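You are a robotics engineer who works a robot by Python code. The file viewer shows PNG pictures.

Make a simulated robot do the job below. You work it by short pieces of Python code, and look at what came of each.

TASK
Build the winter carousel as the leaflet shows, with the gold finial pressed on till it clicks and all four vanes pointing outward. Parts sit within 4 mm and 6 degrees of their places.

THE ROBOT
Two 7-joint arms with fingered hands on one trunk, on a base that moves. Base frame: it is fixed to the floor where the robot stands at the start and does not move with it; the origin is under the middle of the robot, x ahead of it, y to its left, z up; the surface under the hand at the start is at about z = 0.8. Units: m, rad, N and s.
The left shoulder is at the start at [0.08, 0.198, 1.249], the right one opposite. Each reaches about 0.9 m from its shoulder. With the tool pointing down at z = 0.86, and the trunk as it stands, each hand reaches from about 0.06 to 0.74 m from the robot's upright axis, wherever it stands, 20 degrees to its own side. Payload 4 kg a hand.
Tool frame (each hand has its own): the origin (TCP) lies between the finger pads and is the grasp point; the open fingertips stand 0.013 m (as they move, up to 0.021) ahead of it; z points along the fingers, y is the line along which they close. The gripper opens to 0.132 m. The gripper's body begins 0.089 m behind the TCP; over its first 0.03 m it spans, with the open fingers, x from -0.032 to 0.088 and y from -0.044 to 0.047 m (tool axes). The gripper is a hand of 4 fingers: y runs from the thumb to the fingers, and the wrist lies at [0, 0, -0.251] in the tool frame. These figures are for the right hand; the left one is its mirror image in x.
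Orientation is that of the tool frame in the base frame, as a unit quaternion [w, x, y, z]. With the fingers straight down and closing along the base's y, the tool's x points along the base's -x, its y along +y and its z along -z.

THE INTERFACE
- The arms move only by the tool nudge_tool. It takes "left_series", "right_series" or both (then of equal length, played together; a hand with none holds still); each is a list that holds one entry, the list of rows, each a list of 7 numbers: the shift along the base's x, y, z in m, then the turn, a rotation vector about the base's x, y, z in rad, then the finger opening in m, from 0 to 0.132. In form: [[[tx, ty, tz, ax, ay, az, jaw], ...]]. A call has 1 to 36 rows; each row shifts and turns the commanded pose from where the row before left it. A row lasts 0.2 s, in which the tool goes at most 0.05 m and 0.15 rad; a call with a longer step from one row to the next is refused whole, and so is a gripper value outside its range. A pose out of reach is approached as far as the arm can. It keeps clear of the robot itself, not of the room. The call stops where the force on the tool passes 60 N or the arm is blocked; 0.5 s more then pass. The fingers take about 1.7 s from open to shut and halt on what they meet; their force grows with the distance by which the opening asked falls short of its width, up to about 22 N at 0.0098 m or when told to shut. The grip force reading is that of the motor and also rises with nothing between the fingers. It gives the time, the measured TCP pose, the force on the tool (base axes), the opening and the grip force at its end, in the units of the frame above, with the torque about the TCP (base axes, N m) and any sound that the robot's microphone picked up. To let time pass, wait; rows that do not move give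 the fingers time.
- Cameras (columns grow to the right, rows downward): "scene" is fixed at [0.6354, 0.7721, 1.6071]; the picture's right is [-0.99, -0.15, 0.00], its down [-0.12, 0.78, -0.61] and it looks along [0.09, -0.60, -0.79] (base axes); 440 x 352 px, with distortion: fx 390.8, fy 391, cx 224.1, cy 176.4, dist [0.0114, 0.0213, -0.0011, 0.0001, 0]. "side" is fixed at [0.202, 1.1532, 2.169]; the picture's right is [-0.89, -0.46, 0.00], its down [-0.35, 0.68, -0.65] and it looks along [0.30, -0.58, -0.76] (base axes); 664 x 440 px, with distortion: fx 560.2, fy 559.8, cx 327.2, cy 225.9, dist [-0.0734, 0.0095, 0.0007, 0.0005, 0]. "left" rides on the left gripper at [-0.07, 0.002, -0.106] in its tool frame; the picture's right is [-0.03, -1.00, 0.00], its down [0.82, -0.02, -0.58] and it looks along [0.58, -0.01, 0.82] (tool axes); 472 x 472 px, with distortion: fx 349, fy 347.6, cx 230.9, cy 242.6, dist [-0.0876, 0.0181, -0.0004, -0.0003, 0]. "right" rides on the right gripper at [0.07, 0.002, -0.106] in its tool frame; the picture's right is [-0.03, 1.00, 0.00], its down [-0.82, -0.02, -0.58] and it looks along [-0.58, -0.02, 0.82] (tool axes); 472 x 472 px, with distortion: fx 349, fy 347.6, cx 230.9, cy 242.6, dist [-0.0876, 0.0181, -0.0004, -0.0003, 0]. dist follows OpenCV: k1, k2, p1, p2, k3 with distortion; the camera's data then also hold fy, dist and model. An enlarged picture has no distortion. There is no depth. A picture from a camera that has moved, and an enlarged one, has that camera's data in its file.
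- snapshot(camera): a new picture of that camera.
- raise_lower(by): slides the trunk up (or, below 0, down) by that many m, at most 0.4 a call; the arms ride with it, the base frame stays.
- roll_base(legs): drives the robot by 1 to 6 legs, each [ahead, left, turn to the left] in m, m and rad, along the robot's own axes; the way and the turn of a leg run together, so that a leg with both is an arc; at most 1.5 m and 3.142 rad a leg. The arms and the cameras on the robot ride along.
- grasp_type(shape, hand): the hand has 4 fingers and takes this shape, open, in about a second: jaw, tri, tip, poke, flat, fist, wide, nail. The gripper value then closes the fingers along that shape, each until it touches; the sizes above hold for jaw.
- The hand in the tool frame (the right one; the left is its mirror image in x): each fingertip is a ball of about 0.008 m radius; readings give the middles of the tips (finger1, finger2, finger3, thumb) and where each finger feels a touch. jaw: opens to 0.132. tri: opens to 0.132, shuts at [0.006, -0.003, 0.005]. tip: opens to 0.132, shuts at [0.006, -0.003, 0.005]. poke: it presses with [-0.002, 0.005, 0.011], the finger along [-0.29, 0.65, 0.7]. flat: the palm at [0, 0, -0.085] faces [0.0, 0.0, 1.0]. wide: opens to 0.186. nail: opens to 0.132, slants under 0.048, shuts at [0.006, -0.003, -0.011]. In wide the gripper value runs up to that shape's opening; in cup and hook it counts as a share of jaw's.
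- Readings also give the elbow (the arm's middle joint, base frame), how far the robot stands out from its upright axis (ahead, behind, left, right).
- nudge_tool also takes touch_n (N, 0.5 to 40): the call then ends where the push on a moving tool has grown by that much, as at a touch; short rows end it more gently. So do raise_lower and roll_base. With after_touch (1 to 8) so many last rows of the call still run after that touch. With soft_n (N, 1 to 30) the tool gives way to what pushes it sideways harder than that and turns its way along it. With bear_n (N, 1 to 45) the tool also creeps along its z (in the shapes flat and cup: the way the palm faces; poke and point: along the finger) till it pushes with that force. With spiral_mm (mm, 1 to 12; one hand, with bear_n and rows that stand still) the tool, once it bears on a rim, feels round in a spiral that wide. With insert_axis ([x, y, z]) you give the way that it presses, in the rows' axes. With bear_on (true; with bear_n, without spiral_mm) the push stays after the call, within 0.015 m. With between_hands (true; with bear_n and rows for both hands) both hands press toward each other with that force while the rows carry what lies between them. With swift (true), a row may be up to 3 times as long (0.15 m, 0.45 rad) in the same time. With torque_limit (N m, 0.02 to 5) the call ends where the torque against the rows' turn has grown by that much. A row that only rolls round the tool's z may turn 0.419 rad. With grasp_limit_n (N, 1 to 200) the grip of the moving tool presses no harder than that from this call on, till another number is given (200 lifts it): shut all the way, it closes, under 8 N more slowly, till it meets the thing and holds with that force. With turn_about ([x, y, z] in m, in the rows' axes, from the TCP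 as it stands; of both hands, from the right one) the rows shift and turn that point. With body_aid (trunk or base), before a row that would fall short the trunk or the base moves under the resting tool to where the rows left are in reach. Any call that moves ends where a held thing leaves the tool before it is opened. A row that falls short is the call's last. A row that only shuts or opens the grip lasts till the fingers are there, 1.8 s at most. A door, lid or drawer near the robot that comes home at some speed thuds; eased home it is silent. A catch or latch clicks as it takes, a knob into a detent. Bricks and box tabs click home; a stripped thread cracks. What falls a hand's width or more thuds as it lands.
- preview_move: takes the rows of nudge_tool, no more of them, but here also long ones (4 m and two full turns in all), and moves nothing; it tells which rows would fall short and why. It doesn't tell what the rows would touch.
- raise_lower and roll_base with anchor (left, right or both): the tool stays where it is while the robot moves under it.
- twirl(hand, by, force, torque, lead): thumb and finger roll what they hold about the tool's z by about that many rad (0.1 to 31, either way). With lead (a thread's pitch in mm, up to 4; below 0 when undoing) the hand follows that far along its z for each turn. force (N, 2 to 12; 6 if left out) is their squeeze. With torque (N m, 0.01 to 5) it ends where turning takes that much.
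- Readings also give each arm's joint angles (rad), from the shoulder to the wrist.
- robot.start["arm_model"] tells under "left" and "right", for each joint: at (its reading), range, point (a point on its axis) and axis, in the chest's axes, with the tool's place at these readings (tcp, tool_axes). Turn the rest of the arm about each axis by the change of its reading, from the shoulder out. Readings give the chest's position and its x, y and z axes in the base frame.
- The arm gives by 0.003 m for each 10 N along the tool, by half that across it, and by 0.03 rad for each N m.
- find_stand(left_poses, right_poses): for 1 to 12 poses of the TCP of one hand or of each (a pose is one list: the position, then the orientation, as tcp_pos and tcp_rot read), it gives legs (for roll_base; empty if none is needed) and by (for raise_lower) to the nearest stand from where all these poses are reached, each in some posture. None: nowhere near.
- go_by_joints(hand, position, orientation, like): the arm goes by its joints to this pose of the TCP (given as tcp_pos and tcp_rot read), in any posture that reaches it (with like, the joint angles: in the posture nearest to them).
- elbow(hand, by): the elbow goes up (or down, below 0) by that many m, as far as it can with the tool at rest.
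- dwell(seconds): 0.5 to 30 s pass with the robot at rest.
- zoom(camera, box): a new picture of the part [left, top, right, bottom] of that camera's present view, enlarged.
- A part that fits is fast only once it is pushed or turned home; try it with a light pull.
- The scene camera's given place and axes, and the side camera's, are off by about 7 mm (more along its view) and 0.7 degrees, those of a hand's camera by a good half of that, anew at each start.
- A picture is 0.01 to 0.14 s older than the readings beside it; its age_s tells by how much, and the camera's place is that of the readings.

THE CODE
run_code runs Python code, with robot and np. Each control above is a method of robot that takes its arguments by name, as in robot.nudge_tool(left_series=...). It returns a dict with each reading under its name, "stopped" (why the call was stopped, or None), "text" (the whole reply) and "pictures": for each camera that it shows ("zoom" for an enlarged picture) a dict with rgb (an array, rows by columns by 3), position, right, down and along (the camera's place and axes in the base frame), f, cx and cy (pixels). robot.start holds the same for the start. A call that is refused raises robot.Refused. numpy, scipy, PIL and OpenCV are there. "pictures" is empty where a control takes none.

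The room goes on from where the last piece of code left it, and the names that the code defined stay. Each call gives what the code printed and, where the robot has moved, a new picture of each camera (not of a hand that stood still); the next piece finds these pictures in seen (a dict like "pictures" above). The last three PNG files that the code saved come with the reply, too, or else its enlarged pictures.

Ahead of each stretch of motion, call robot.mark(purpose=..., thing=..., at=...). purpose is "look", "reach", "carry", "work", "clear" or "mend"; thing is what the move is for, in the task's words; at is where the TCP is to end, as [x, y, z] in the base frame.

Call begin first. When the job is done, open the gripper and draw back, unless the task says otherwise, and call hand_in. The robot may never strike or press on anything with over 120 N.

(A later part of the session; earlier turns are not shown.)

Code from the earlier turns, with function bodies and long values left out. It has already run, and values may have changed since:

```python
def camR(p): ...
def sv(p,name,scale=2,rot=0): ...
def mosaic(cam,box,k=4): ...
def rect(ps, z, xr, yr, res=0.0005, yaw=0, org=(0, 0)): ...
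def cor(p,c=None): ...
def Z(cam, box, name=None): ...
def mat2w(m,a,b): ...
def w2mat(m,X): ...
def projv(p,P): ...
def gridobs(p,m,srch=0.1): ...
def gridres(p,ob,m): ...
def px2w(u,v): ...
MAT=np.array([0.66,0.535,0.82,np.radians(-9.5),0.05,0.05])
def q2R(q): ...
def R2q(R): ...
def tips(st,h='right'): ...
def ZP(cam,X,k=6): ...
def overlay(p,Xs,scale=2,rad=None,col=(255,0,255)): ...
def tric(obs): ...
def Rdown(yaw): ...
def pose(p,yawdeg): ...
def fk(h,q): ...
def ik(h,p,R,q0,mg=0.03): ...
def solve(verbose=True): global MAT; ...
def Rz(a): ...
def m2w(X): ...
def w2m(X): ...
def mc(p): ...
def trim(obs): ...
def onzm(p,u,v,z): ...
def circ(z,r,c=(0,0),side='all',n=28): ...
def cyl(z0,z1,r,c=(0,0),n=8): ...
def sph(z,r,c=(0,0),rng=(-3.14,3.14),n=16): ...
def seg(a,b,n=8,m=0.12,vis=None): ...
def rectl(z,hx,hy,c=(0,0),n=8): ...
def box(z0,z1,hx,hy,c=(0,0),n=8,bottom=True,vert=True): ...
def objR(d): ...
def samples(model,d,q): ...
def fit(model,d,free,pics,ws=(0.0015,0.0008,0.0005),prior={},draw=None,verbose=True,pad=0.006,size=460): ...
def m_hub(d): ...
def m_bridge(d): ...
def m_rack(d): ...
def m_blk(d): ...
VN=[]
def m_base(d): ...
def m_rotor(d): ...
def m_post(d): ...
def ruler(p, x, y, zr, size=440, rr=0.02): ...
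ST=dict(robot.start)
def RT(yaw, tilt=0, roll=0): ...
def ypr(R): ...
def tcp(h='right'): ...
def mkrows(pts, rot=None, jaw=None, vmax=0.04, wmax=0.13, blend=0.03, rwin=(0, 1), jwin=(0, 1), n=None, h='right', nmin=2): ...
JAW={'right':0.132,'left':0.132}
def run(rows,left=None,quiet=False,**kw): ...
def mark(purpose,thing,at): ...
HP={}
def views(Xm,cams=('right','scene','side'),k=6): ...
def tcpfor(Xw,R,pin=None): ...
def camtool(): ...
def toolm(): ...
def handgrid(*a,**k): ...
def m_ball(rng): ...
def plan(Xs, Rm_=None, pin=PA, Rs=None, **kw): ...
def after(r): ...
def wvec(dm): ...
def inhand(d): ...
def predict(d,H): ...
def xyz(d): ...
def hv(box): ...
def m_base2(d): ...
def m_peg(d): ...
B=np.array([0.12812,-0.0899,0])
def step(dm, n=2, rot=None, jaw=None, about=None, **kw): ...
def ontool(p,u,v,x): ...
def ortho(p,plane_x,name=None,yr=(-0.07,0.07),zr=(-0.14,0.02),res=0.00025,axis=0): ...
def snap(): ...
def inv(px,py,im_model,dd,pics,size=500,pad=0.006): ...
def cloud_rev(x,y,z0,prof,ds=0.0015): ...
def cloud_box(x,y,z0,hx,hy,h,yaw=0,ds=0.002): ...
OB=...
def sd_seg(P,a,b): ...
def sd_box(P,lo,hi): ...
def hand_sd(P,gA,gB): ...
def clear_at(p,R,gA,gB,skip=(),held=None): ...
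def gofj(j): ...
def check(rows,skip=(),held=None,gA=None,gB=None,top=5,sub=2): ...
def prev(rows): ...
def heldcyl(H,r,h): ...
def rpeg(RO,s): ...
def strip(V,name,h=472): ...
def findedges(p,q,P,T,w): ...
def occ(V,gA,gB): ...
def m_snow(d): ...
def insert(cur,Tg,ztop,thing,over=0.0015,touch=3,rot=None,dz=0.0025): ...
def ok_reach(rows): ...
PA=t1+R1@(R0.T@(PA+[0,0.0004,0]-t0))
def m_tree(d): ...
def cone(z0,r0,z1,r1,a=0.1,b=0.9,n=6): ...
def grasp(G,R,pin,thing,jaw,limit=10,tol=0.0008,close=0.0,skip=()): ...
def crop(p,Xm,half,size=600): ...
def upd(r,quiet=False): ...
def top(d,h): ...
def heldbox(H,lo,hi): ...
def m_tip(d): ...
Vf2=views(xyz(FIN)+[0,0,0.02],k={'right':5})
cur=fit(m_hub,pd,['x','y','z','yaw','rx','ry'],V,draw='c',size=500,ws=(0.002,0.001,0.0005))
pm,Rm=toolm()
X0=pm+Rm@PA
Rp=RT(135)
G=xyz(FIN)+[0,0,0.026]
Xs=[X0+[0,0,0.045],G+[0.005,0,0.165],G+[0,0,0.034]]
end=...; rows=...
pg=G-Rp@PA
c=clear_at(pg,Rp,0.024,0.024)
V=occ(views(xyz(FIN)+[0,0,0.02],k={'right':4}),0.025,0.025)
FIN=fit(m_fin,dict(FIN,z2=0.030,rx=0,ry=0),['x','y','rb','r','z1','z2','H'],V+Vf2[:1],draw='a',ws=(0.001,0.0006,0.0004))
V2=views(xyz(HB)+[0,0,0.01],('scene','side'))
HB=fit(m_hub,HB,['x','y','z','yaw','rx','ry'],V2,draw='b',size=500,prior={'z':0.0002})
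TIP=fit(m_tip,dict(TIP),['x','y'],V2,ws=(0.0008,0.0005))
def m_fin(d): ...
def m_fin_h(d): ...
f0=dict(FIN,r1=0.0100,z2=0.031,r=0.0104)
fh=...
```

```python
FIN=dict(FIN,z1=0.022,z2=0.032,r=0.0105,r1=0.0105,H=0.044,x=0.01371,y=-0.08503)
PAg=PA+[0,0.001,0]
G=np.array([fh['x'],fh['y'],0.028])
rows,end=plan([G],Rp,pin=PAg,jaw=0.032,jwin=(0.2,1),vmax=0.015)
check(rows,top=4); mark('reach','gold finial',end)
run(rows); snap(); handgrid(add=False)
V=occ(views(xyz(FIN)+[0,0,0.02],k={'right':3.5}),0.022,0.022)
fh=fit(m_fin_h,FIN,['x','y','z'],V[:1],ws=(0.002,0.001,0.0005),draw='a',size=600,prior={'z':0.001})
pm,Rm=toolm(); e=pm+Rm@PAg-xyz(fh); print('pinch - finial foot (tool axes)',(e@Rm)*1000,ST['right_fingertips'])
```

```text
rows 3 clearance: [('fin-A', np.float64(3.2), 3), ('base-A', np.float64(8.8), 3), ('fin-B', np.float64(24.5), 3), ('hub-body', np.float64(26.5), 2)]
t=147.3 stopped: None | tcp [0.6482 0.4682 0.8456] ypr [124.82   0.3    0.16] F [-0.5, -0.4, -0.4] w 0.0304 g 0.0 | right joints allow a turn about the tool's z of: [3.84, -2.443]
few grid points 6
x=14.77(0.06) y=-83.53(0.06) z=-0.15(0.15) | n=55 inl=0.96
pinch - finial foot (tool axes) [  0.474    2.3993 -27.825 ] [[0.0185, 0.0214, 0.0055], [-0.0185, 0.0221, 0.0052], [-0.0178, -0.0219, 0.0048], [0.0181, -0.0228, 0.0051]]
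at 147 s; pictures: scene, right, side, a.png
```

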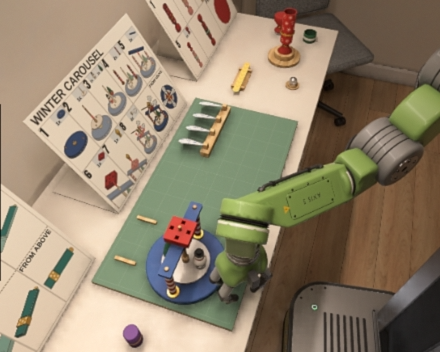

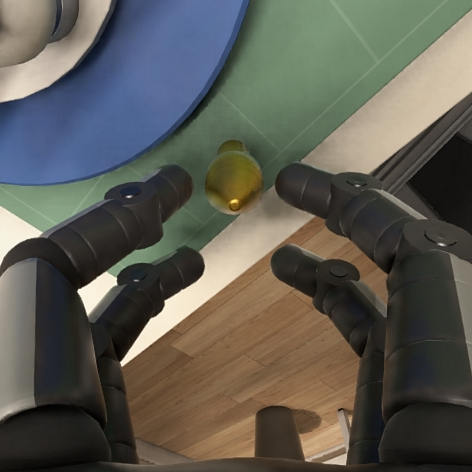

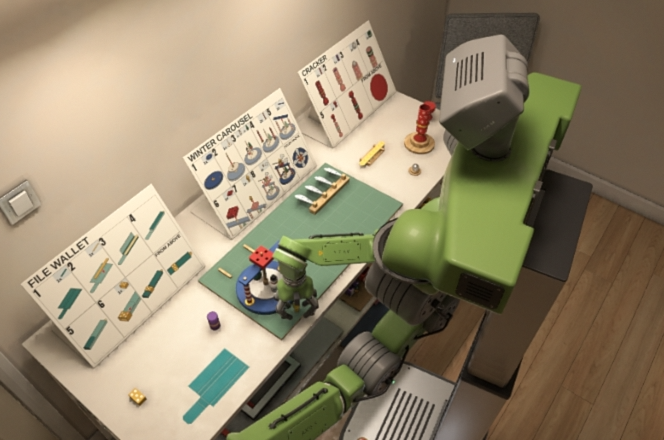

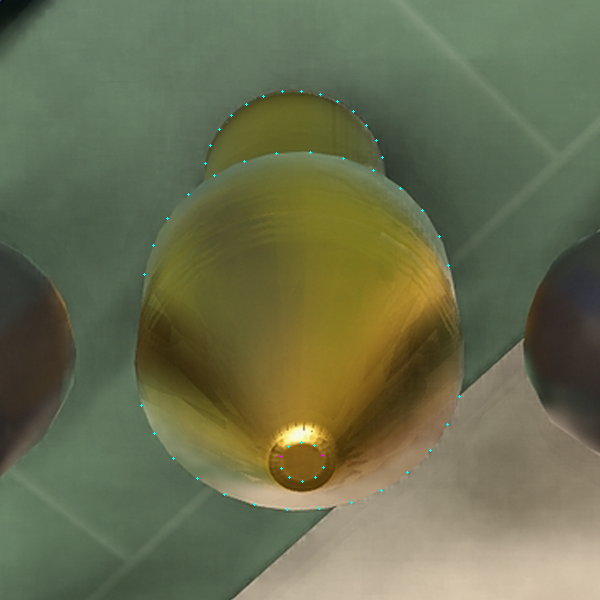

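```python
def camfallback():
    p=snap(); q=mc(p); HP['raw']=np.array(p['position']); HP['pose']=(q['position'],camR(q)); HP['tcp']=np.array(ST['right_tcp_pos'])
_hg2=handgrid
def handgrid(*a,**k):
    c=_hg2(*a,**k)
    if c is None: camfallback()
    return c
camfallback()
pm,Rm=toolm(); e=pm+Rm@PAg-xyz(fh); print('pinch - finial foot (tool axes)',(e@Rm)*1000, np.array(V[0]['position'])-HP['raw'])
```

```text
pinch - finial foot (tool axes) [ -0.3991   1.6422 -28.1183] [0. 0. 0.]
at 147 s; pictures: none, as the robot has not moved
```

```python
d=-Rm[:,1]*0.0012+Rm[:,0]*0.0003
r=run(step([d[0],d[1],0],1))
r=run([[0,0,0,0,0,0,0.0]],grasp_limit_n=14)
if r['right_gripper_force']<10: r=upd(robot.dwell(seconds=0.5))
print(ST['right_fingertips'],ST['right_touch']); camfallback()
V=occ(views(xyz(FIN)+[0,0,0.02],k={'right':3.5}),0.0185,0.008)
fh=fit(m_fin_h,FIN,['x','y','z','rx','ry'],V[:1],ws=(0.002,0.001,0.0005),draw='a',size=600,prior={'z':0.001})
H=inhand(fh); print(H[0]*1000)
```

```text
t=147.8 stopped: None | tcp [0.6492 0.4692 0.8462] ypr [124.82   0.3    0.16] F [0.7, 0.1, 0.3] w 0.0317 g 0.1 | right joints allow a turn about the tool's z of: [3.84, -2.443]
t=149.1 stopped: None | tcp [0.6492 0.469  0.8457] ypr [124.82   0.3    0.16] F [0.3, -0.2, 0.3] w 0.0124 g 3.4 | right joints allow a turn about the tool's z of: [3.84, -2.443]
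t=149.8 stopped: None | tcp [0.6492 0.469  0.8457] ypr [124.82   0.3    0.16] F [0.2, 0.9, -0.5] w 0.0116 g 13.8 | 
[[0.0184, 0.0155, 0.0047], [-0.0174, 0.0044, 0.0039], [-0.0184, -0.0056, 0.0041], [0.018, -0.0146, 0.005]] [[0.0197, 0.0115, 0.0054], None, None, [0.0195, -0.0098, 0.0049]]
x=14.17(0.06) y=-84.11(0.06) z=0.26(0.19) rx=0.26(0.10) ry=0.36(0.10) | n=57 inl=0.84
[19.027   0.0834 32.5473]
at 150 s; pictures: scene, right, side, a.png
```

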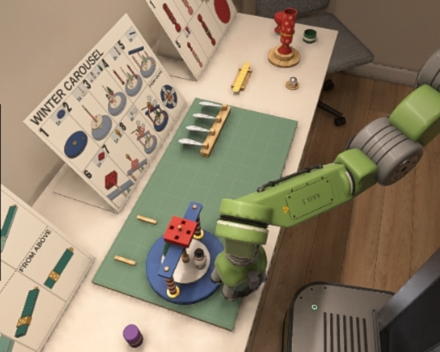

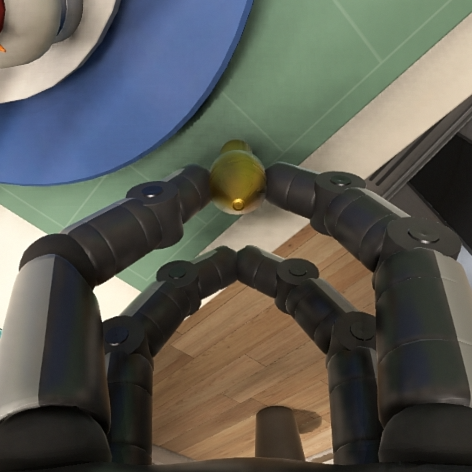

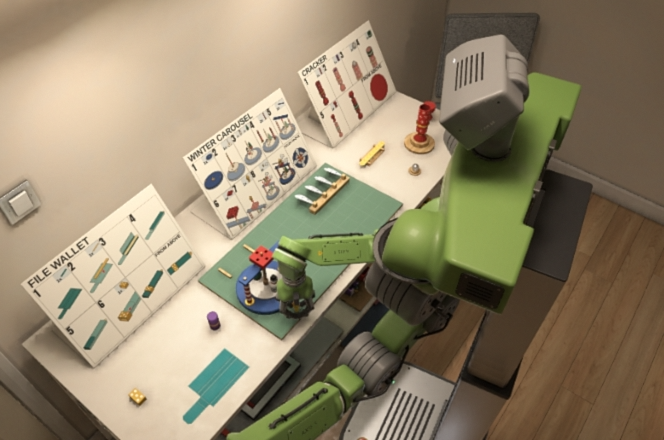

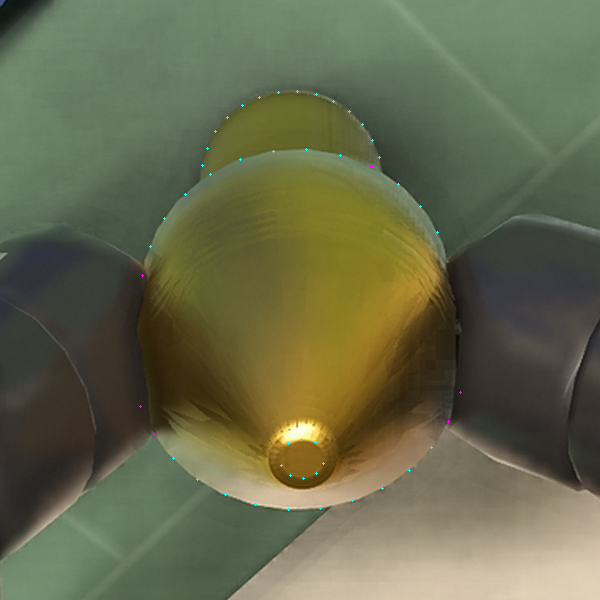

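```python
Tg=np.array([0.1283,-0.0897,0.158]); Rm=toolm()[1]; Rt=H[1].T.copy(); Rt=Rz(np.radians(135-ypr(Rt)[0]))@Rt; print(ypr(Rt)); X0=xyz(fh)
Xs=[X0+[0,0,0.09],[0.035,-0.087,0.19],Tg+[0,0,0.034],Tg+[0,0,0.018]]
rows,end=plan(Xs,Rt,pin=H[0],blend=[0.05,0.04,0.013],vmax=0.035,rwin=(0.1,0.8))
check(rows,skip=('fin',),held=heldcyl(H,0.0105,0.044),gA=0.0185,gB=0.008,top=6,sub=4)
if ok_reach(rows):
    mark('carry','gold finial',end)
    r=run(rows); print(ST['right_fingertips'],ST['right_touch']); snap(); handgrid(add=False)
    pd=predict(FIN,H); print(xyz(pd)*1000)
    V=occ(views(xyz(pd)+[0,0,0.015],k={'right':3.5}),0.0185,0.008)
    cur=fit(m_fin,pd,['x','y','z','rx','ry'],V,draw='c',size=560,ws=(0.002,0.001,0.0005))
    print('offset',(xyz(cur)-Tg)*1000)
```

```text
[135.    -0.35  -0.06]
rows 11 clearance: [('rotor-held', np.float64(5.0), 11), ('base-A', np.float64(10.8), 1), ('base-held', np.float64(15.6), 1), ('hub-held', np.float64(18.0), 11), ('hub-body', np.float64(26.3), 1), ('rotor-A', np.float64(27.8), 11)]
every row is in reach
t=152.5 stopped: None | tcp [0.7603 0.444  1.0211] ypr [125.23  -0.21   0.15] F [-0.3, 0.3, -0.2] w 0.0106 g 6.2 | right joints allow a turn about the tool's z of: [4.363, -2.094]
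[[0.0184, 0.0155, 0.0047], [-0.0178, 0.0061, 0.0044], [-0.0187, -0.0064, 0.0038], [0.0179, -0.0157, 0.0048]] [[0.0201, 0.0102, 0.0055], None, None, [0.0196, -0.0094, 0.0052]]
grid n 42 med 0.008 dc [ 1.3987 -1.0735 -0.76   -1.5102  0.979  -0.3129]
tool by grid - by reading (mm) [-0.9719 -0.8977  1.0291] ypr(mat) [135.26  -0.29   0.05]
[128.2913 -91.5496 177.442 ]
x=128.73(0.04) y=-92.35(0.03) z=177.26(0.06) rx=-1.16(0.07) ry=0.88(0.08) | n=147 inl=0.79
offset [ 0.4299 -2.6521 19.2574]
at 152 s; pictures: scene, right, side, c.png
```

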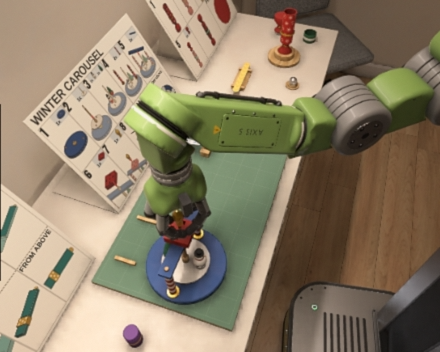

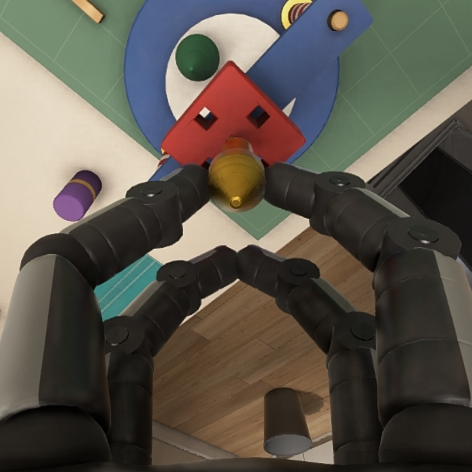

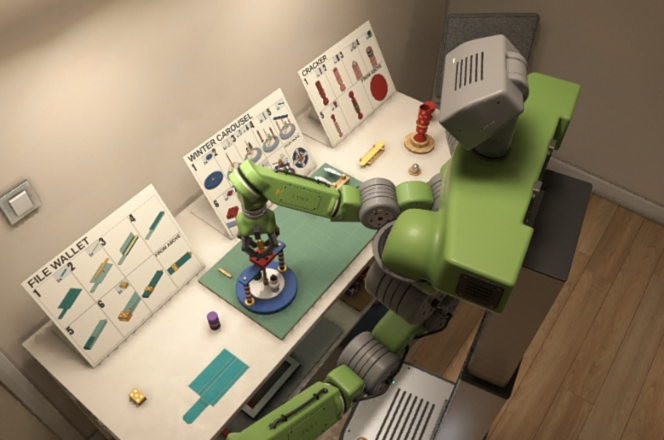

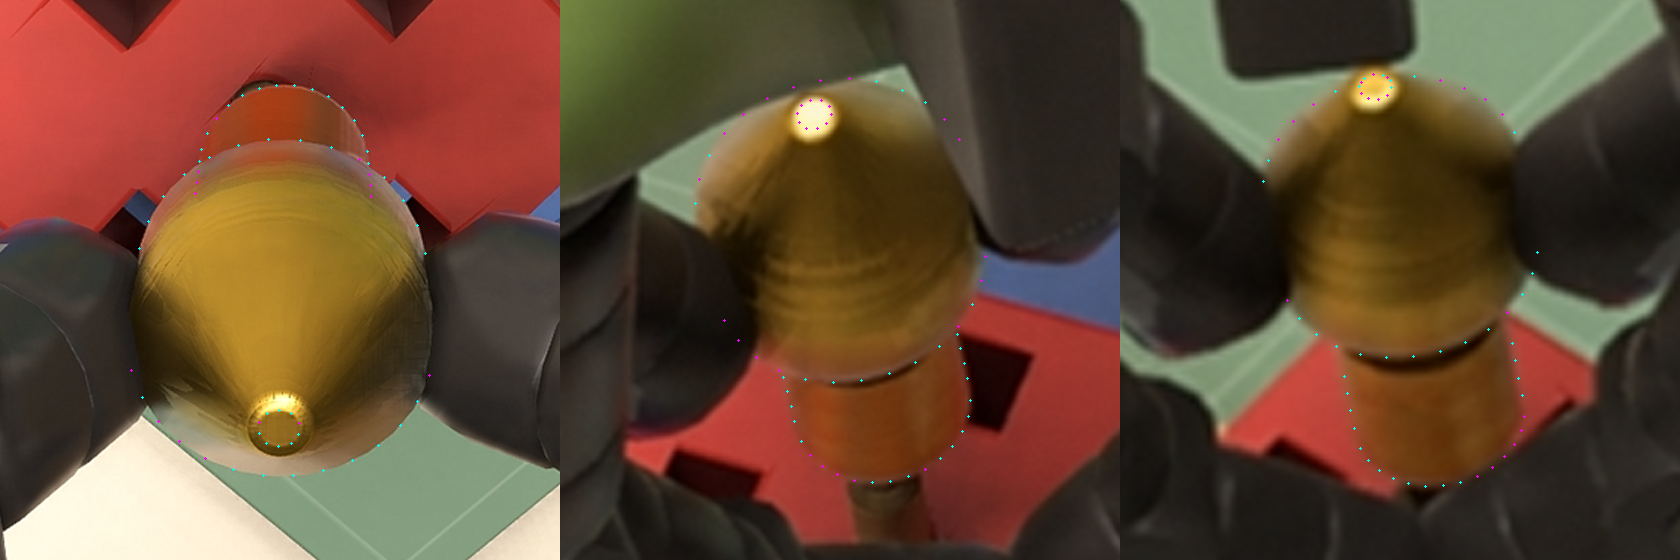

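```python
H=inhand(cur); d=Tg+[0,0,0.0148]-xyz(cur)
mark('carry','gold finial',tcp()[0]+wvec(d))
r=run(step(d,3,rot=[-cur['rx'],-cur['ry'],0],about=xyz(cur))); print(ST['right_fingertips'],ST['right_touch']); snap(); handgrid(add=False)
pd=predict(FIN,H); print(xyz(pd)*1000)
V=occ(views(xyz(pd)+[0,0,0.015],k={'right':3.5}),0.0185,0.008)
cur=fit(m_fin,pd,['x','y','z','rx','ry'],V,draw='c',size=560,ws=(0.0015,0.001,0.0005))
print('offset',(xyz(cur)-Tg)*1000)
```

```text
t=153.5 stopped: None | tcp [0.7598 0.4471 1.0168] ypr [125.33  -0.24  -1.03] F [-0.7, 0.3, 0.3] w 0.0112 g 5.9 | right joints allow a turn about the tool's z of: [4.363, -2.094]
[[0.0184, 0.0155, 0.0047], [-0.0178, 0.0061, 0.0044], [-0.0187, -0.0064, 0.0038], [0.0179, -0.0157, 0.0048]] [[0.0192, 0.0116, 0.0058], None, None, [0.019, -0.0107, 0.005]]
grid n 38 med 0.013 dc [ 0.9566 -0.8922 -0.1612 -1.3777  0.1184  0.0489]
tool by grid - by reading (mm) [-0.4453 -1.7488  0.0077] ypr(mat) [135.27  -0.27  -1.15]
[128.7099 -89.7384 171.9283]
x=128.72(0.05) y=-89.72(0.04) z=172.03(0.06) rx=-0.15(0.08) ry=-0.03(0.10) | n=146 inl=0.84
offset [ 0.421  -0.0154 14.0317]
at 154 s; pictures: scene, right, side, c.png
```

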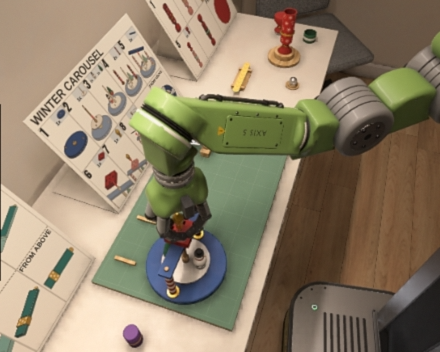

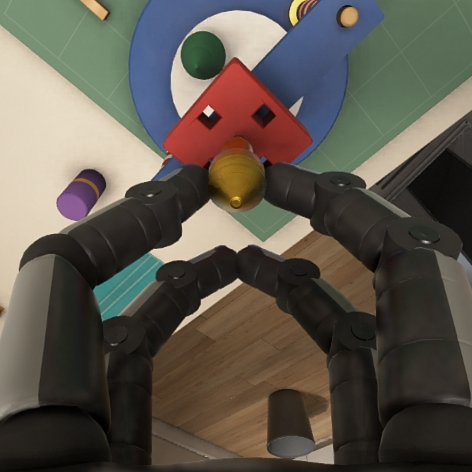

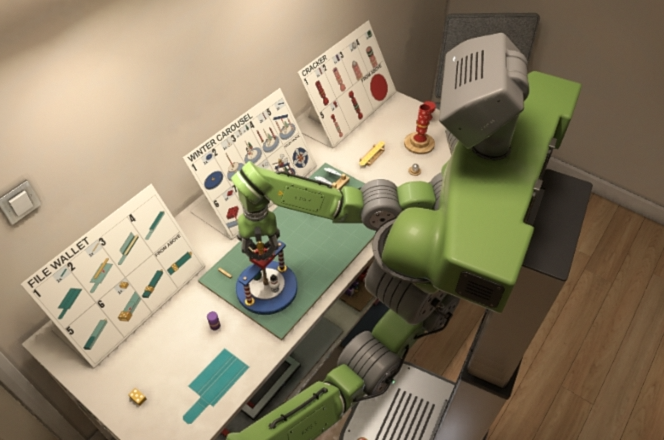

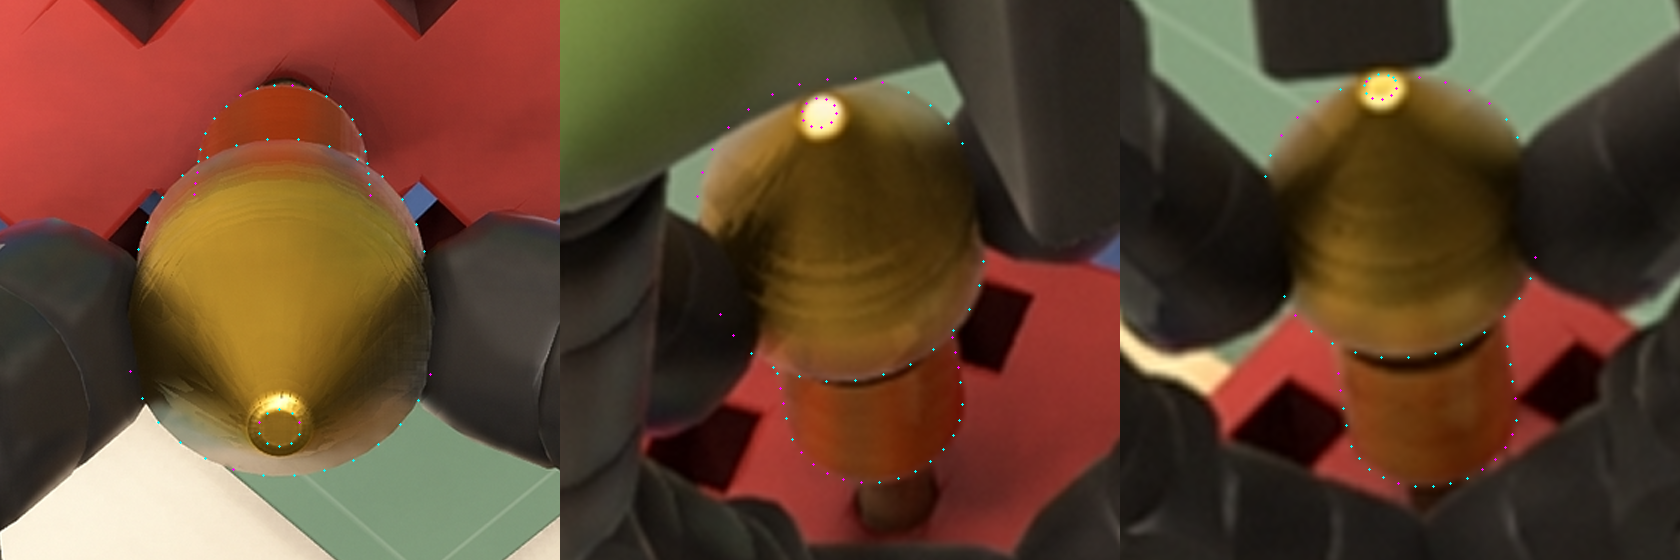

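```python
H=inhand(cur)
mark('carry','gold finial',tcp()[0]+[0,0,-0.014])
r=run(step([-0.0003,0,-0.002],1)+step([0,0,-0.0135],7),touch_n=3); print(r['text'][-500:]); print(ST['right_touch']); snap(); handgrid(add=False)
pd=predict(FIN,H); print(xyz(pd)*1000)
V=occ(views(xyz(pd)+[0,0,0.015],k={'right':3.5}),0.0185,0.008)
cur=fit(m_fin,pd,['x','y','z','rx','ry'],V,draw='c',size=560,ws=(0.0015,0.001,0.0005))
print('offset',(xyz(cur)-Tg)*1000)
```

```text
t=155.6 stopped: None | tcp [0.7597 0.4464 1.0028] ypr [125.22  -0.49  -1.54] F [-0.1, 0.4, 1.7] w 0.0117 g 8.5 | right joints allow a turn about the tool's z of: [4.363, -2.094] / heard: snap
0199, 0.0115, 0.0052], -, -, [0.0187, -0.0101, 0.0051]]
right_joint angles: [-0.518, 0.126, 1.079, 0.771, 2.117, 2.543, -1.115]
right_elbow: [0.4955, 0.2996, 1.1651]
right joints allow a turn about the tool's z of: [4.363, -2.094]
trunk travel left (down, up): [-0.767, 0.073]
robot x, y, heading: [0.2494, 0.3975, 0.003]
stands out: [0.573, 0.275, 0.641, 0.288]
chest position: [0.2527, 0.4009, 1.3594]
chest axes: [[1.0, 0.0024, -0.0012], [-0.0024, 1.0, -0.0014], [0.0012, 0.0014, 1.0]]
heard: snap
[[0.0199, 0.0115, 0.0052], None, None, [0.0187, -0.0101, 0.0051]]
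grid n 33 med 0.017 dc [ 1.7146 -0.0183  1.4991  0.162  -0.1599 -1.0694]
tool by grid - by reading (mm) [-0.5513 -0.6173 -0.1209] ypr(mat) [135.27  -0.57  -1.54]
[128.9173 -89.2503 158.0125]
x=128.56(0.05) y=-89.36(0.04) z=158.56(0.06) rx=-0.19(0.09) ry=0.24(0.10) | n=145 inl=0.88
offset [0.2616 0.3356 0.5555]
at 156 s; pictures: scene, right, side, c.png
```

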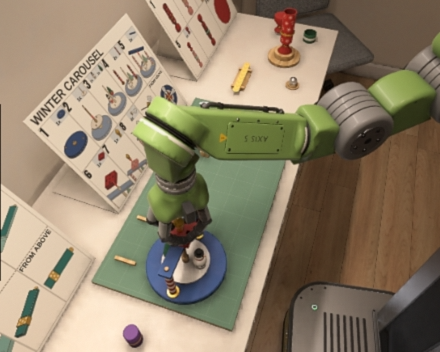

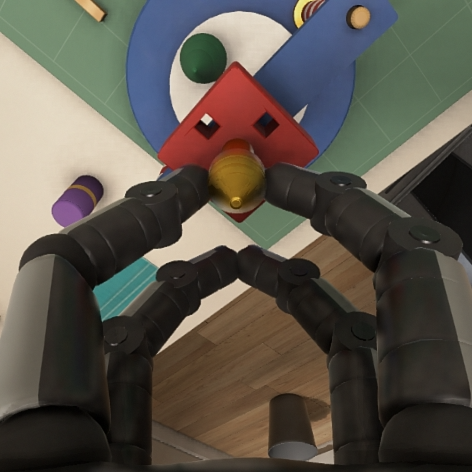

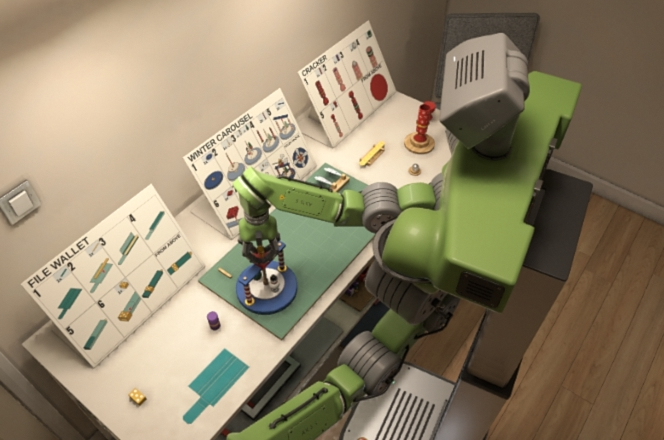

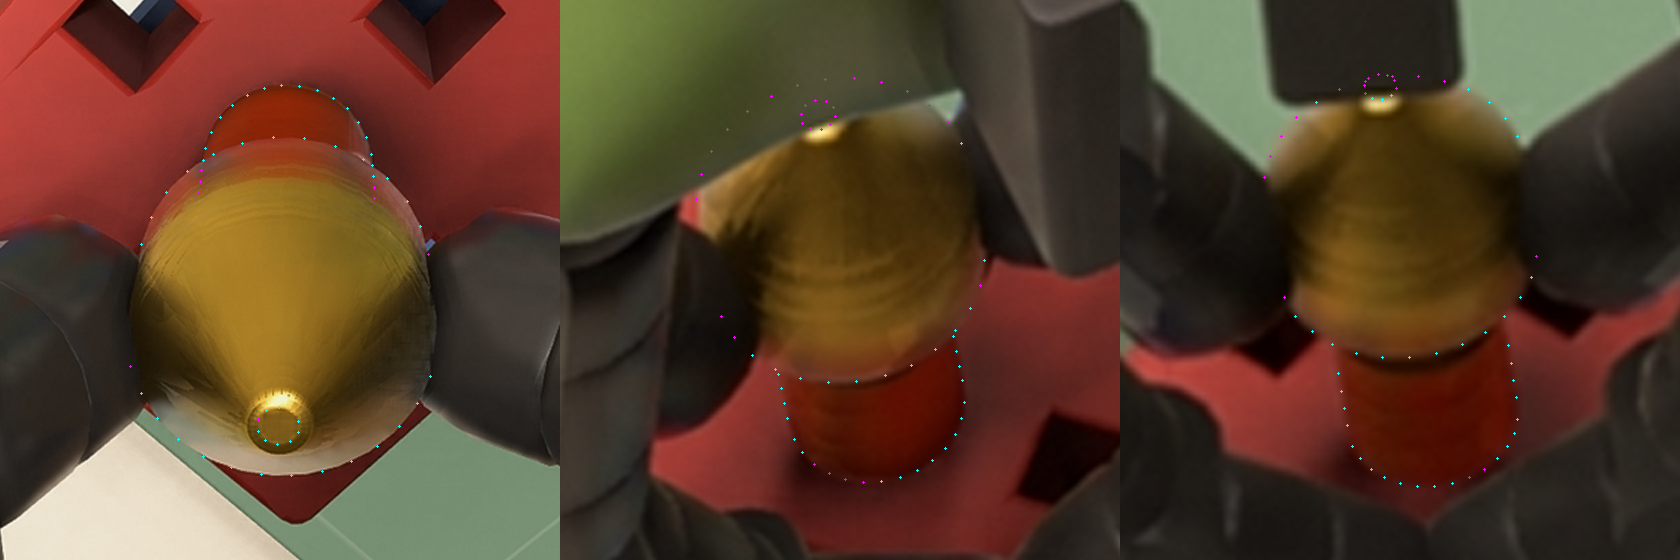

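```python
mark('work','gold finial',tcp()[0]+[0,0,-0.001])
r=run(step([0,0,-0.003],3),touch_n=5)
snap(); handgrid(add=False); pd=predict(FIN,H)
V=occ(views(xyz(pd)+[0,0,0.0],k={'right':2.5}),0.0185,0.008)
c1=fit(m_fin,dict(cur),['x','y','z','rx','ry'],V,ws=(0.0015,0.001,0.0005))
h1_=fit(m_hub,HB,['x','y','z','yaw'],V,ws=(0.0015,0.001,0.0005))
mark('work','gold finial',tcp()[0]+[0,0,0.003])
r=run(step([0,0,0.004],3)+[[0,0,0,0,0,0,0.0]]*2); print(ST['right_touch'])
snap(); handgrid(add=False); pd=predict(FIN,H)
V=occ(views(xyz(pd)+[0,0,0.0],k={'right':2.5}),0.0185,0.008)
c2=fit(m_fin,pd,['x','y','z','rx','ry'],V,ws=(0.002,0.001,0.0005))
h2_=fit(m_hub,dict(h1_,z=h1_['z']+(c2['z']-c1['z'])/2),['x','y','z','yaw'],V,ws=(0.003,0.002,0.001,0.0005),draw='a',size=500)
Vc=views(B+[0,0,0.04],('scene','side'),k={'scene':5,'side':6})
def m_disc(d): return [circ(0.00585,0.05188,n=60)]
print('rotor disc:'); rd=fit(m_disc,dict(x=0.1283,y=-0.0897,z=0.023),['x','y','z'],Vc,ws=(0.002,0.001,0.0005),prior={'x':0.0002,'y':0.0002},draw='b',size=500)
```

```text
t=156.7 stopped: None | tcp [0.76   0.447  1.0009] ypr [125.32  -0.7   -1.65] F [-0.6, 0.3, 6.1] w 0.0117 g 14.2 | right joints allow a turn about the tool's z of: [4.363, -2.094]
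grid n 35 med 0.011 dc [ 0.8838 -1.4694 -0.1292 -0.1291 -0.032  -1.9087]
tool by grid - by reading (mm) [-1.1835 -1.2365  0.5207] ypr(mat) [135.25  -0.74  -1.68]
x=128.38(0.04) y=-89.60(0.04) z=158.41(0.06) rx=-0.08(0.09) ry=-0.07(0.08) | n=136 inl=0.87
x=128.39(0.03) y=-89.60(0.02) z=141.97(0.07) yaw=1.10(0.07) | n=109 inl=0.86
t=158.1 stopped: None | tcp [0.7599 0.4468 1.0032] ypr [125.33  -0.44  -1.39] F [-0.6, 0.1, 1.1] w 0.01 g 6.7 | right joints allow a turn about the tool's z of: [4.363, -2.094]
[[0.0209, 0.0095, 0.0046], None, None, [0.0186, -0.01, 0.0056]]
grid n 35 med 0.013 dc [ 2.0331  0.2041  0.7613  0.0285  1.4287 -2.783 ]
tool by grid - by reading (mm) [-0.9831 -1.1295 -0.3403] ypr(mat) [135.24  -0.53  -1.52]
x=128.59(0.04) y=-89.59(0.04) z=158.44(0.05) rx=-0.02(0.09) ry=0.11(0.09) | n=144 inl=0.87
x=128.62(0.03) y=-89.61(0.02) z=142.02(0.07) yaw=1.06(0.07) | n=108 inl=0.83
rotor disc:
x=128.27(0.09) y=-89.72(0.11) z=21.91(0.26) | n=81 inl=0.99
at 158 s; pictures: scene, side, a.png, b.png
```

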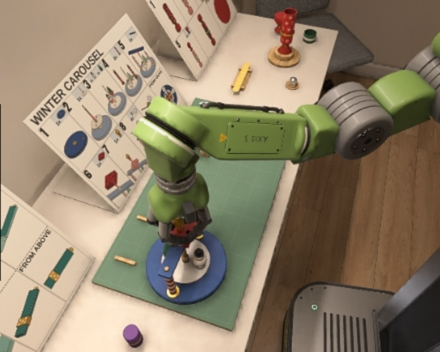

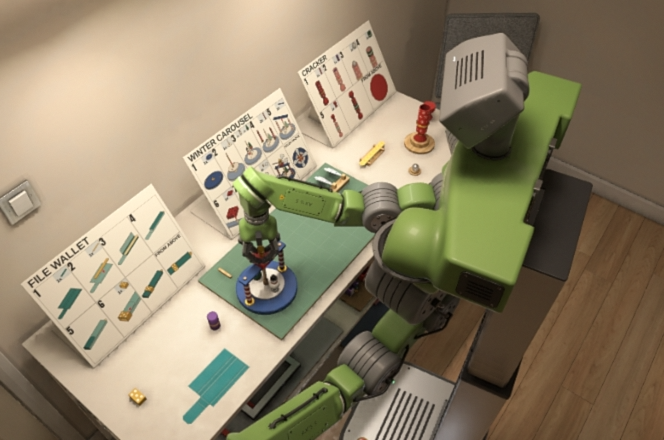

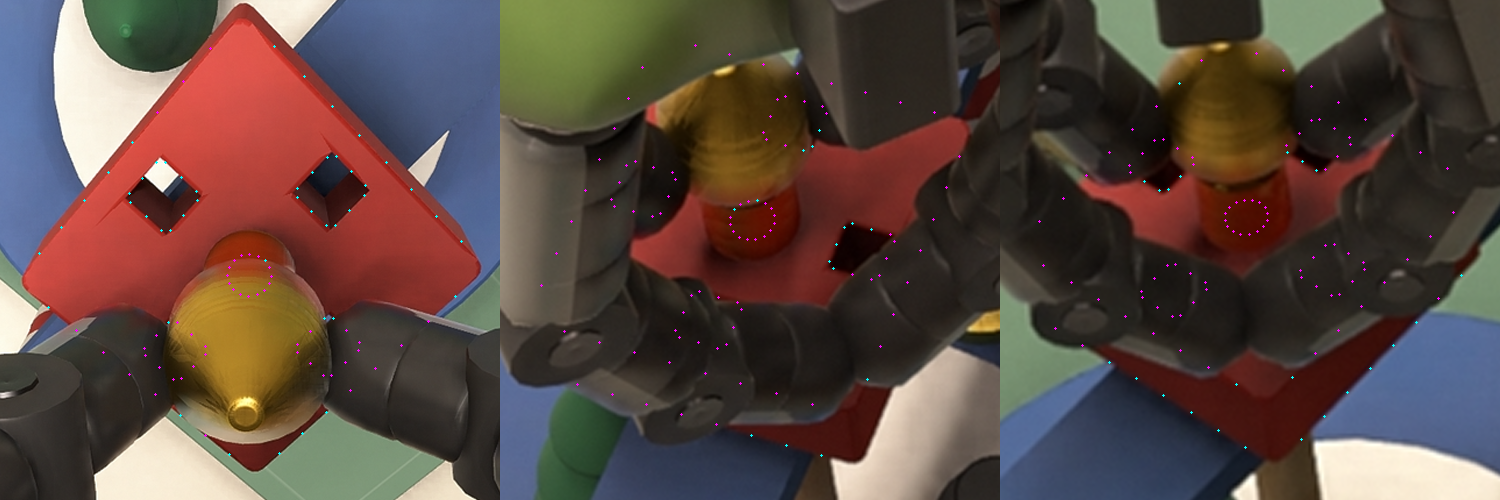

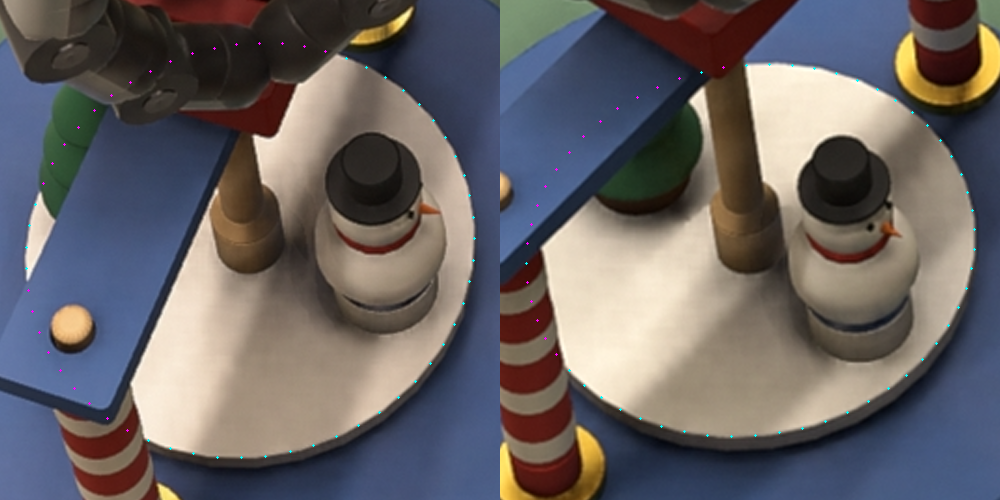

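```python
mark('work','gold finial',tcp()[0]+[0,0,0.003])
r=run(step([0,0,0.0035],2)+[[0,0,0,0,0,0,0.0]]*2); print(ST['right_touch'])
snap(); handgrid(add=False); pd=predict(FIN,inhand(c2)) if False else dict(c2,z=c2['z']+0.002)
V=occ(views(xyz(pd)+[0,0,0.0],k={'right':2.5}),0.0185,0.008)
c3=fit(m_fin,pd,['x','y','z','rx','ry'],V,ws=(0.002,0.001,0.0005),draw='c',size=400)
h3_=fit(m_hub,dict(h2_,z=h2_['z']+(c3['z']-c2['z'])/2),['x','y','z','yaw'],V,ws=(0.003,0.002,0.001,0.0005),draw='a',size=400)
Vc=views(B+[0,0,0.04],('scene','side'),k={'scene':5,'side':6})
print('rotor disc:'); rd=fit(m_disc,dict(x=0.1283,y=-0.0897,z=0.023),['x','y','z'],Vc,ws=(0.002,0.001,0.0005),prior={'x':0.0002,'y':0.0002},draw='b',size=400)
```

```text
t=159.0 stopped: None | tcp [0.7597 0.4468 1.0063] ypr [125.33  -0.34  -1.34] F [-0.2, 0.6, 0.1] w 0.0099 g 6.1 | right joints allow a turn about the tool's z of: [4.363, -2.094]
[[0.0197, 0.0114, 0.0049], None, None, [0.0189, -0.0101, 0.0052]]
grid n 35 med 0.012 dc [ 1.1974 -0.8028  0.558   0.1393  0.6995 -0.0637]
tool by grid - by reading (mm) [-0.5599 -1.2883  0.1286] ypr(mat) [135.22  -0.48  -1.51]
x=128.73(0.04) y=-89.75(0.04) z=161.60(0.06) rx=0.08(0.09) ry=0.17(0.09) | n=144 inl=0.81
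x=128.76(0.03) y=-89.73(0.02) z=145.13(0.07) yaw=1.12(0.07) | n=117 inl=0.79
rotor disc:
x=128.36(0.09) y=-89.65(0.11) z=25.10(0.25) | n=88 inl=0.93
at 159 s; pictures: scene, right, side, c.png, a.png, b.png
```

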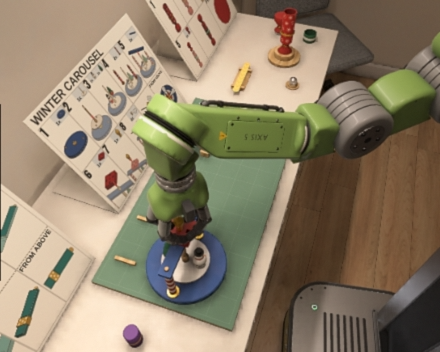

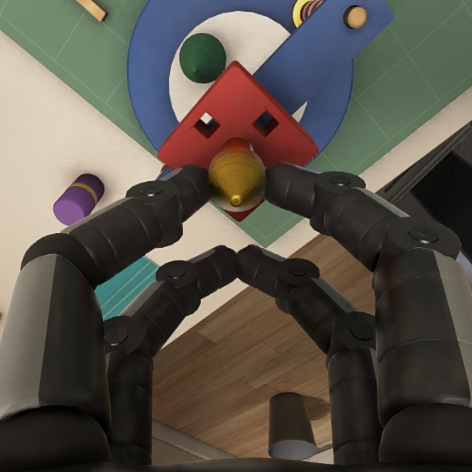

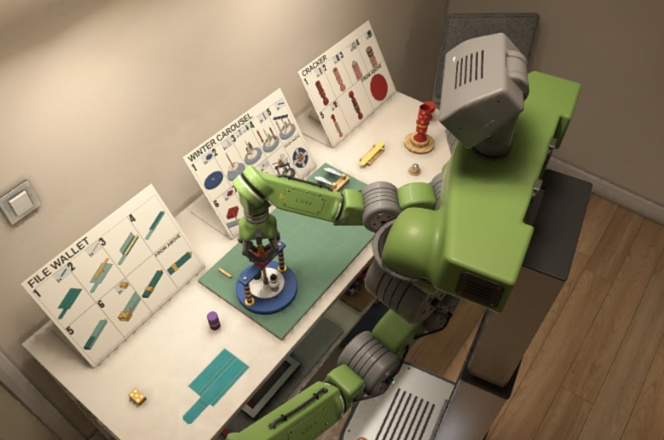

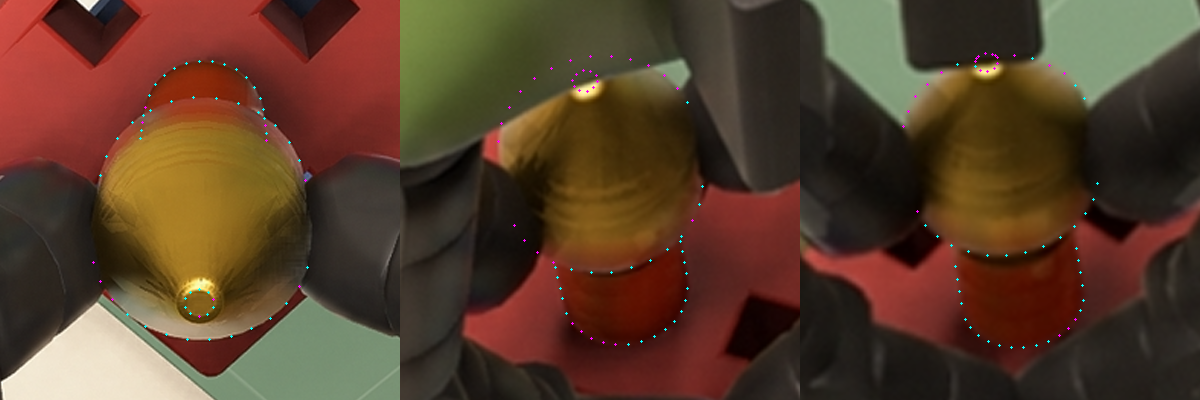

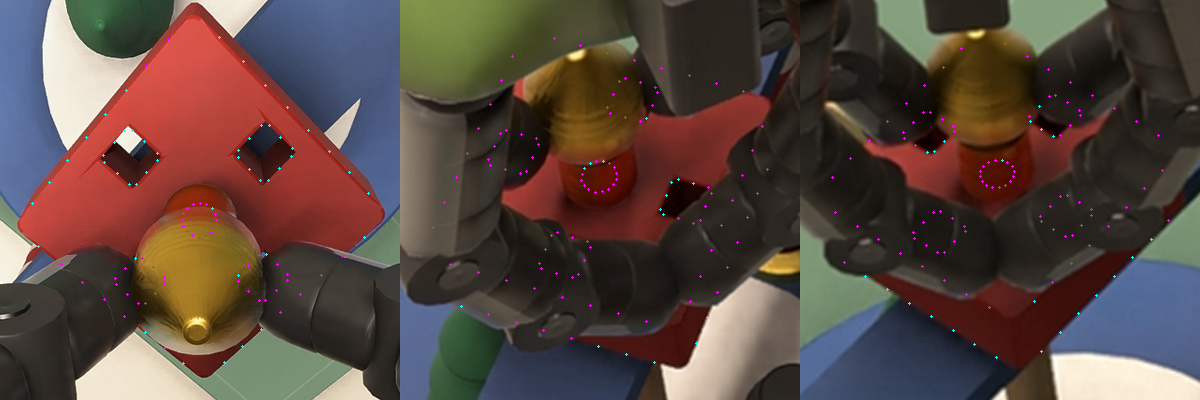

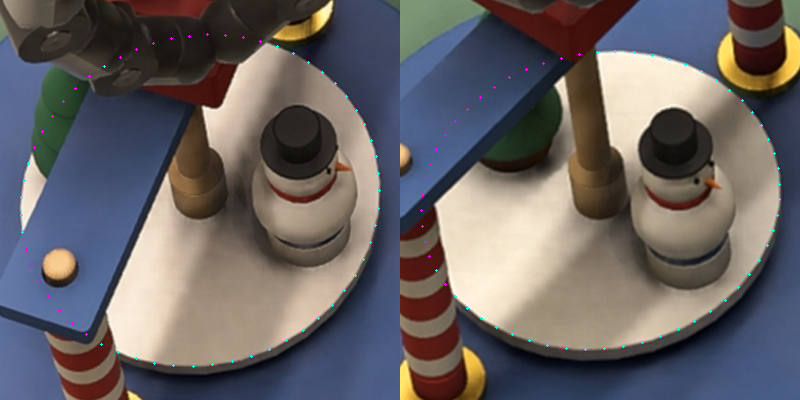

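```python
mark('work','gold finial',tcp()[0]+[0,0,-0.003])
r=run(step([-0.0003,0,-0.0042],3),touch_n=3)
mark('clear','gold finial',tcp()[0]); r=run([[0,0,0,0,0,0,0.036]])
snap(); handgrid(add=False)
V=occ(views([0.1283,-0.0897,0.165],k={'right':2.3}),0.025,0.025)
FN=fit(m_fin,dict(c3,z=0.1584),['x','y','z','rx','ry'],V,ws=(0.002,0.001,0.0005),draw='c',size=400)
HB=fit(m_hub,dict(h3_,z=0.142),['x','y','z','yaw'],V,ws=(0.002,0.001,0.0005),draw='a',size=400)
OB['fin']=cloud_rev(FN['x'],FN['y'],FN['z'],[(7,0),(7,16),(10.5,22),(10.5,32),(2.2,44),(0,44)],0.001)
def vane_cloud(t,R,tenon=True):
    P=[cloud_box(0,0,0,.006,.006,.018,ds=0.001)]
    if tenon: P.append(cloud_box(0,0,-0.014,.0035,.0035,.014,ds=0.001))
    for x in np.arange(6,75,1.5):
        w=np.interp(x,[6,61,72,74.7],[6.5,22,14,0]); s=np.linspace(-w,w,int(2*w/1.5)+2)
        P.append(np.c_[np.full(len(s),x),s*np.cos(np.radians(30)),9.4+s*np.sin(np.radians(30))]/1000)
    return np.vstack(P)@R.T+t
for i,v in enumerate(VN): OB['vane%d'%i]=vane_cloud(np.array([v['x']-0.0008,v['y'],0.0185]),np.eye(3),False)
C0=np.array([HB['x'],HB['y'],0.158])
def slot(k,HB_=None):
    h=HB if HB_ is None else HB_; a=h['yaw']+k*np.pi/2; return np.array([h['x']+0.017*np.cos(a),h['y']+0.017*np.sin(a),h['z']+0.016]),a
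keep=dict(OB)
for k in(1,2,3): t,a=slot(k); OB['placed%d'%k]=vane_cloud(t,Rz(a))
t,a=slot(0); OB['self']=vane_cloud(t,Rz(a))
for th in(20,25,30):
    for dl,zp in((0.0015,0.012),(0.002,0.013),(0.0025,0.014)):
        R=RT(np.degrees(a),th); p=t+Rz(a)@np.array([dl,0,zp])-R@PA; out={}
        for gA,gB in((0.014,0.008),(0.018,0.018),(0.014,0.013)):
            for k,v in clear_at(p,R,gA,gB).items():
                if k!=('self','A'): out[k]=min(out.get(k,9),v)
        print(th,dl,zp,[(k[0]+k[1],round(v*1000,1)) for k,v in sorted(out.items(),key=lambda kv:kv[1])[:5]])
OB=keep
ch=np.array(ST['chest position']); Rc=np.array(ST['chest axes']).T; qn=np.array(ST['right_joint angles'])
def ikm(p,R,q0,chz=None):
    c=ch.copy()
    if chz: c[2]=chz
    return ik('right',Rc.T@(m2w(p)-c),Rc.T@Rz(MAT[3])@R,q0)
for k in range(4):
    t,a=slot(k); yaw=[0,90,180,-90][k]; R=RT(yaw,25); q0=qn.copy(); q0[6]=np.clip(qn[6]-np.radians(yaw-135),-2.9,2.9)
    for dz in(0.013,0.06): q,e=ikm(t+[0,0,dz]-R@PA,R,q0); print(yaw,dz,q.round(2),round(e,4))
for v in VN:
    R=RT(0,25); q0=qn.copy(); q0[6]=0.5; q,e=ikm(np.array([v['x'],v['y'],0.031])-R@PA,R,q0); print('rack',q.round(2),round(e,4))
```

```text
t=159.8 stopped: None | tcp [0.7597 0.4468 1.0029] ypr [125.23  -0.39  -1.49] F [-0.2, 0.7, 0.1] w 0.0099 g 6.3 | right joints allow a turn about the tool's z of: [4.363, -2.094]
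t=161.3 stopped: None | tcp [0.7595 0.447  1.0017] ypr [125.33  -0.44  -1.39] F [0.2, 0.0, 0.0] w 0.0359 g 0.0 | right joints allow a turn about the tool's z of: [4.363, -2.094]
grid n 35 med 0.015 dc [ 0.9731 -0.1274  0.0966  0.9337 -0.2178 -1.6343]
tool by grid - by reading (mm) [-0.6817 -1.7201  0.4625] ypr(mat) [135.25  -0.5   -1.51]
x=128.48(0.04) y=-89.50(0.05) z=158.46(0.06) rx=0.03(0.11) ry=0.02(0.10) | n=148 inl=0.91
x=128.47(0.02) y=-89.51(0.02) z=141.99(0.04) yaw=1.22(0.06) | n=191 inl=0.93
20 0.0015 0.012 [('selfB', np.float64(-0.0)), ('placed3A', np.float64(1.5)), ('placed1A', np.float64(1.5)), ('hubA', np.float64(4.4)), ('finA', np.float64(5.3))]
20 0.002 0.013 [('selfB', np.float64(0.8)), ('placed3A', np.float64(2.3)), ('placed1A', np.float64(2.3)), ('hubA', np.float64(5.3)), ('finA', np.float64(5.4))]
20 0.0025 0.014 [('selfB', np.float64(1.8)), ('placed1A', np.float64(3.1)), ('placed3A', np.float64(3.1)), ('finA', np.float64(5.6)), ('hubA', np.float64(6.3))]
25 0.0015 0.012 [('placed3A', np.float64(0.6)), ('placed1A', np.float64(0.6)), ('selfB', np.float64(3.0)), ('hubA', np.float64(4.3)), ('finA', np.float64(4.9))]
25 0.002 0.013 [('placed3A', np.float64(1.5)), ('placed1A', np.float64(1.5)), ('selfB', np.float64(3.9)), ('finA', np.float64(5.0)), ('hubA', np.float64(5.3))]
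25 0.0025 0.014 [('placed3A', np.float64(2.4)), ('placed1A', np.float64(2.4)), ('selfB', np.float64(4.8)), ('finA', np.float64(5.2)), ('hubA', np.float64(6.3))]
30 0.0015 0.012 [('placed3A', np.float64(-0.4)), ('placed1A', np.float64(-0.4)), ('hubA', np.float64(4.3)), ('finA', np.float64(4.5)), ('selfB', np.float64(6.0))]
30 0.002 0.013 [('placed3A', np.float64(0.6)), ('placed1A', np.float64(0.6)), ('finA', np.float64(4.6)), ('hubA', np.float64(5.3)), ('selfB', np.float64(6.9))]
30 0.0025 0.014 [('placed3A', np.float64(1.5)), ('placed1A', np.float64(1.5)), ('finA', np.float64(4.8)), ('hubA', np.float64(6.3)), ('selfB', np.float64(7.8))]
0 0.013 [-0.58 -0.04  0.97  1.09  2.13  2.09  1.53] 0.0
0 0.06 [-0.58 -0.02  1.07  1.06  2.04  2.24  1.41] 0.0
90 0.013 [-0.35  0.03  0.93  1.05  2.74  2.21 -0.14] 0.0
90 0.06 [-0.35  0.07  1.    1.05  2.64  2.38 -0.21] 0.0
180 0.013 [-0.39  0.49  0.95  0.24  2.17  2.79 -2.15] 0.0
180 0.06 [-0.39  0.52  1.13  0.06  2.14  2.83 -2.19] 0.0458
-90 0.013 [-0.58  0.42  1.02  0.26  1.7   2.64  2.71] 0.0
-90 0.06 [-0.58  0.46  1.19  0.08  1.64  2.71  2.64] 0.0
rack [ 0.23 -0.26  0.78  1.22  2.71  1.55  1.06] 0.0
rack [ 0.37 -0.24  0.78  1.19  2.77  1.55  0.92] 0.0
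rack [ 0.49 -0.19  0.77  1.14  2.82  1.55  0.78] 0.0
rack [0.61 0.01 0.47 1.29 2.83 1.64 0.64] 0.0
at 161 s; pictures: scene, right, side, c.png, a.png
```

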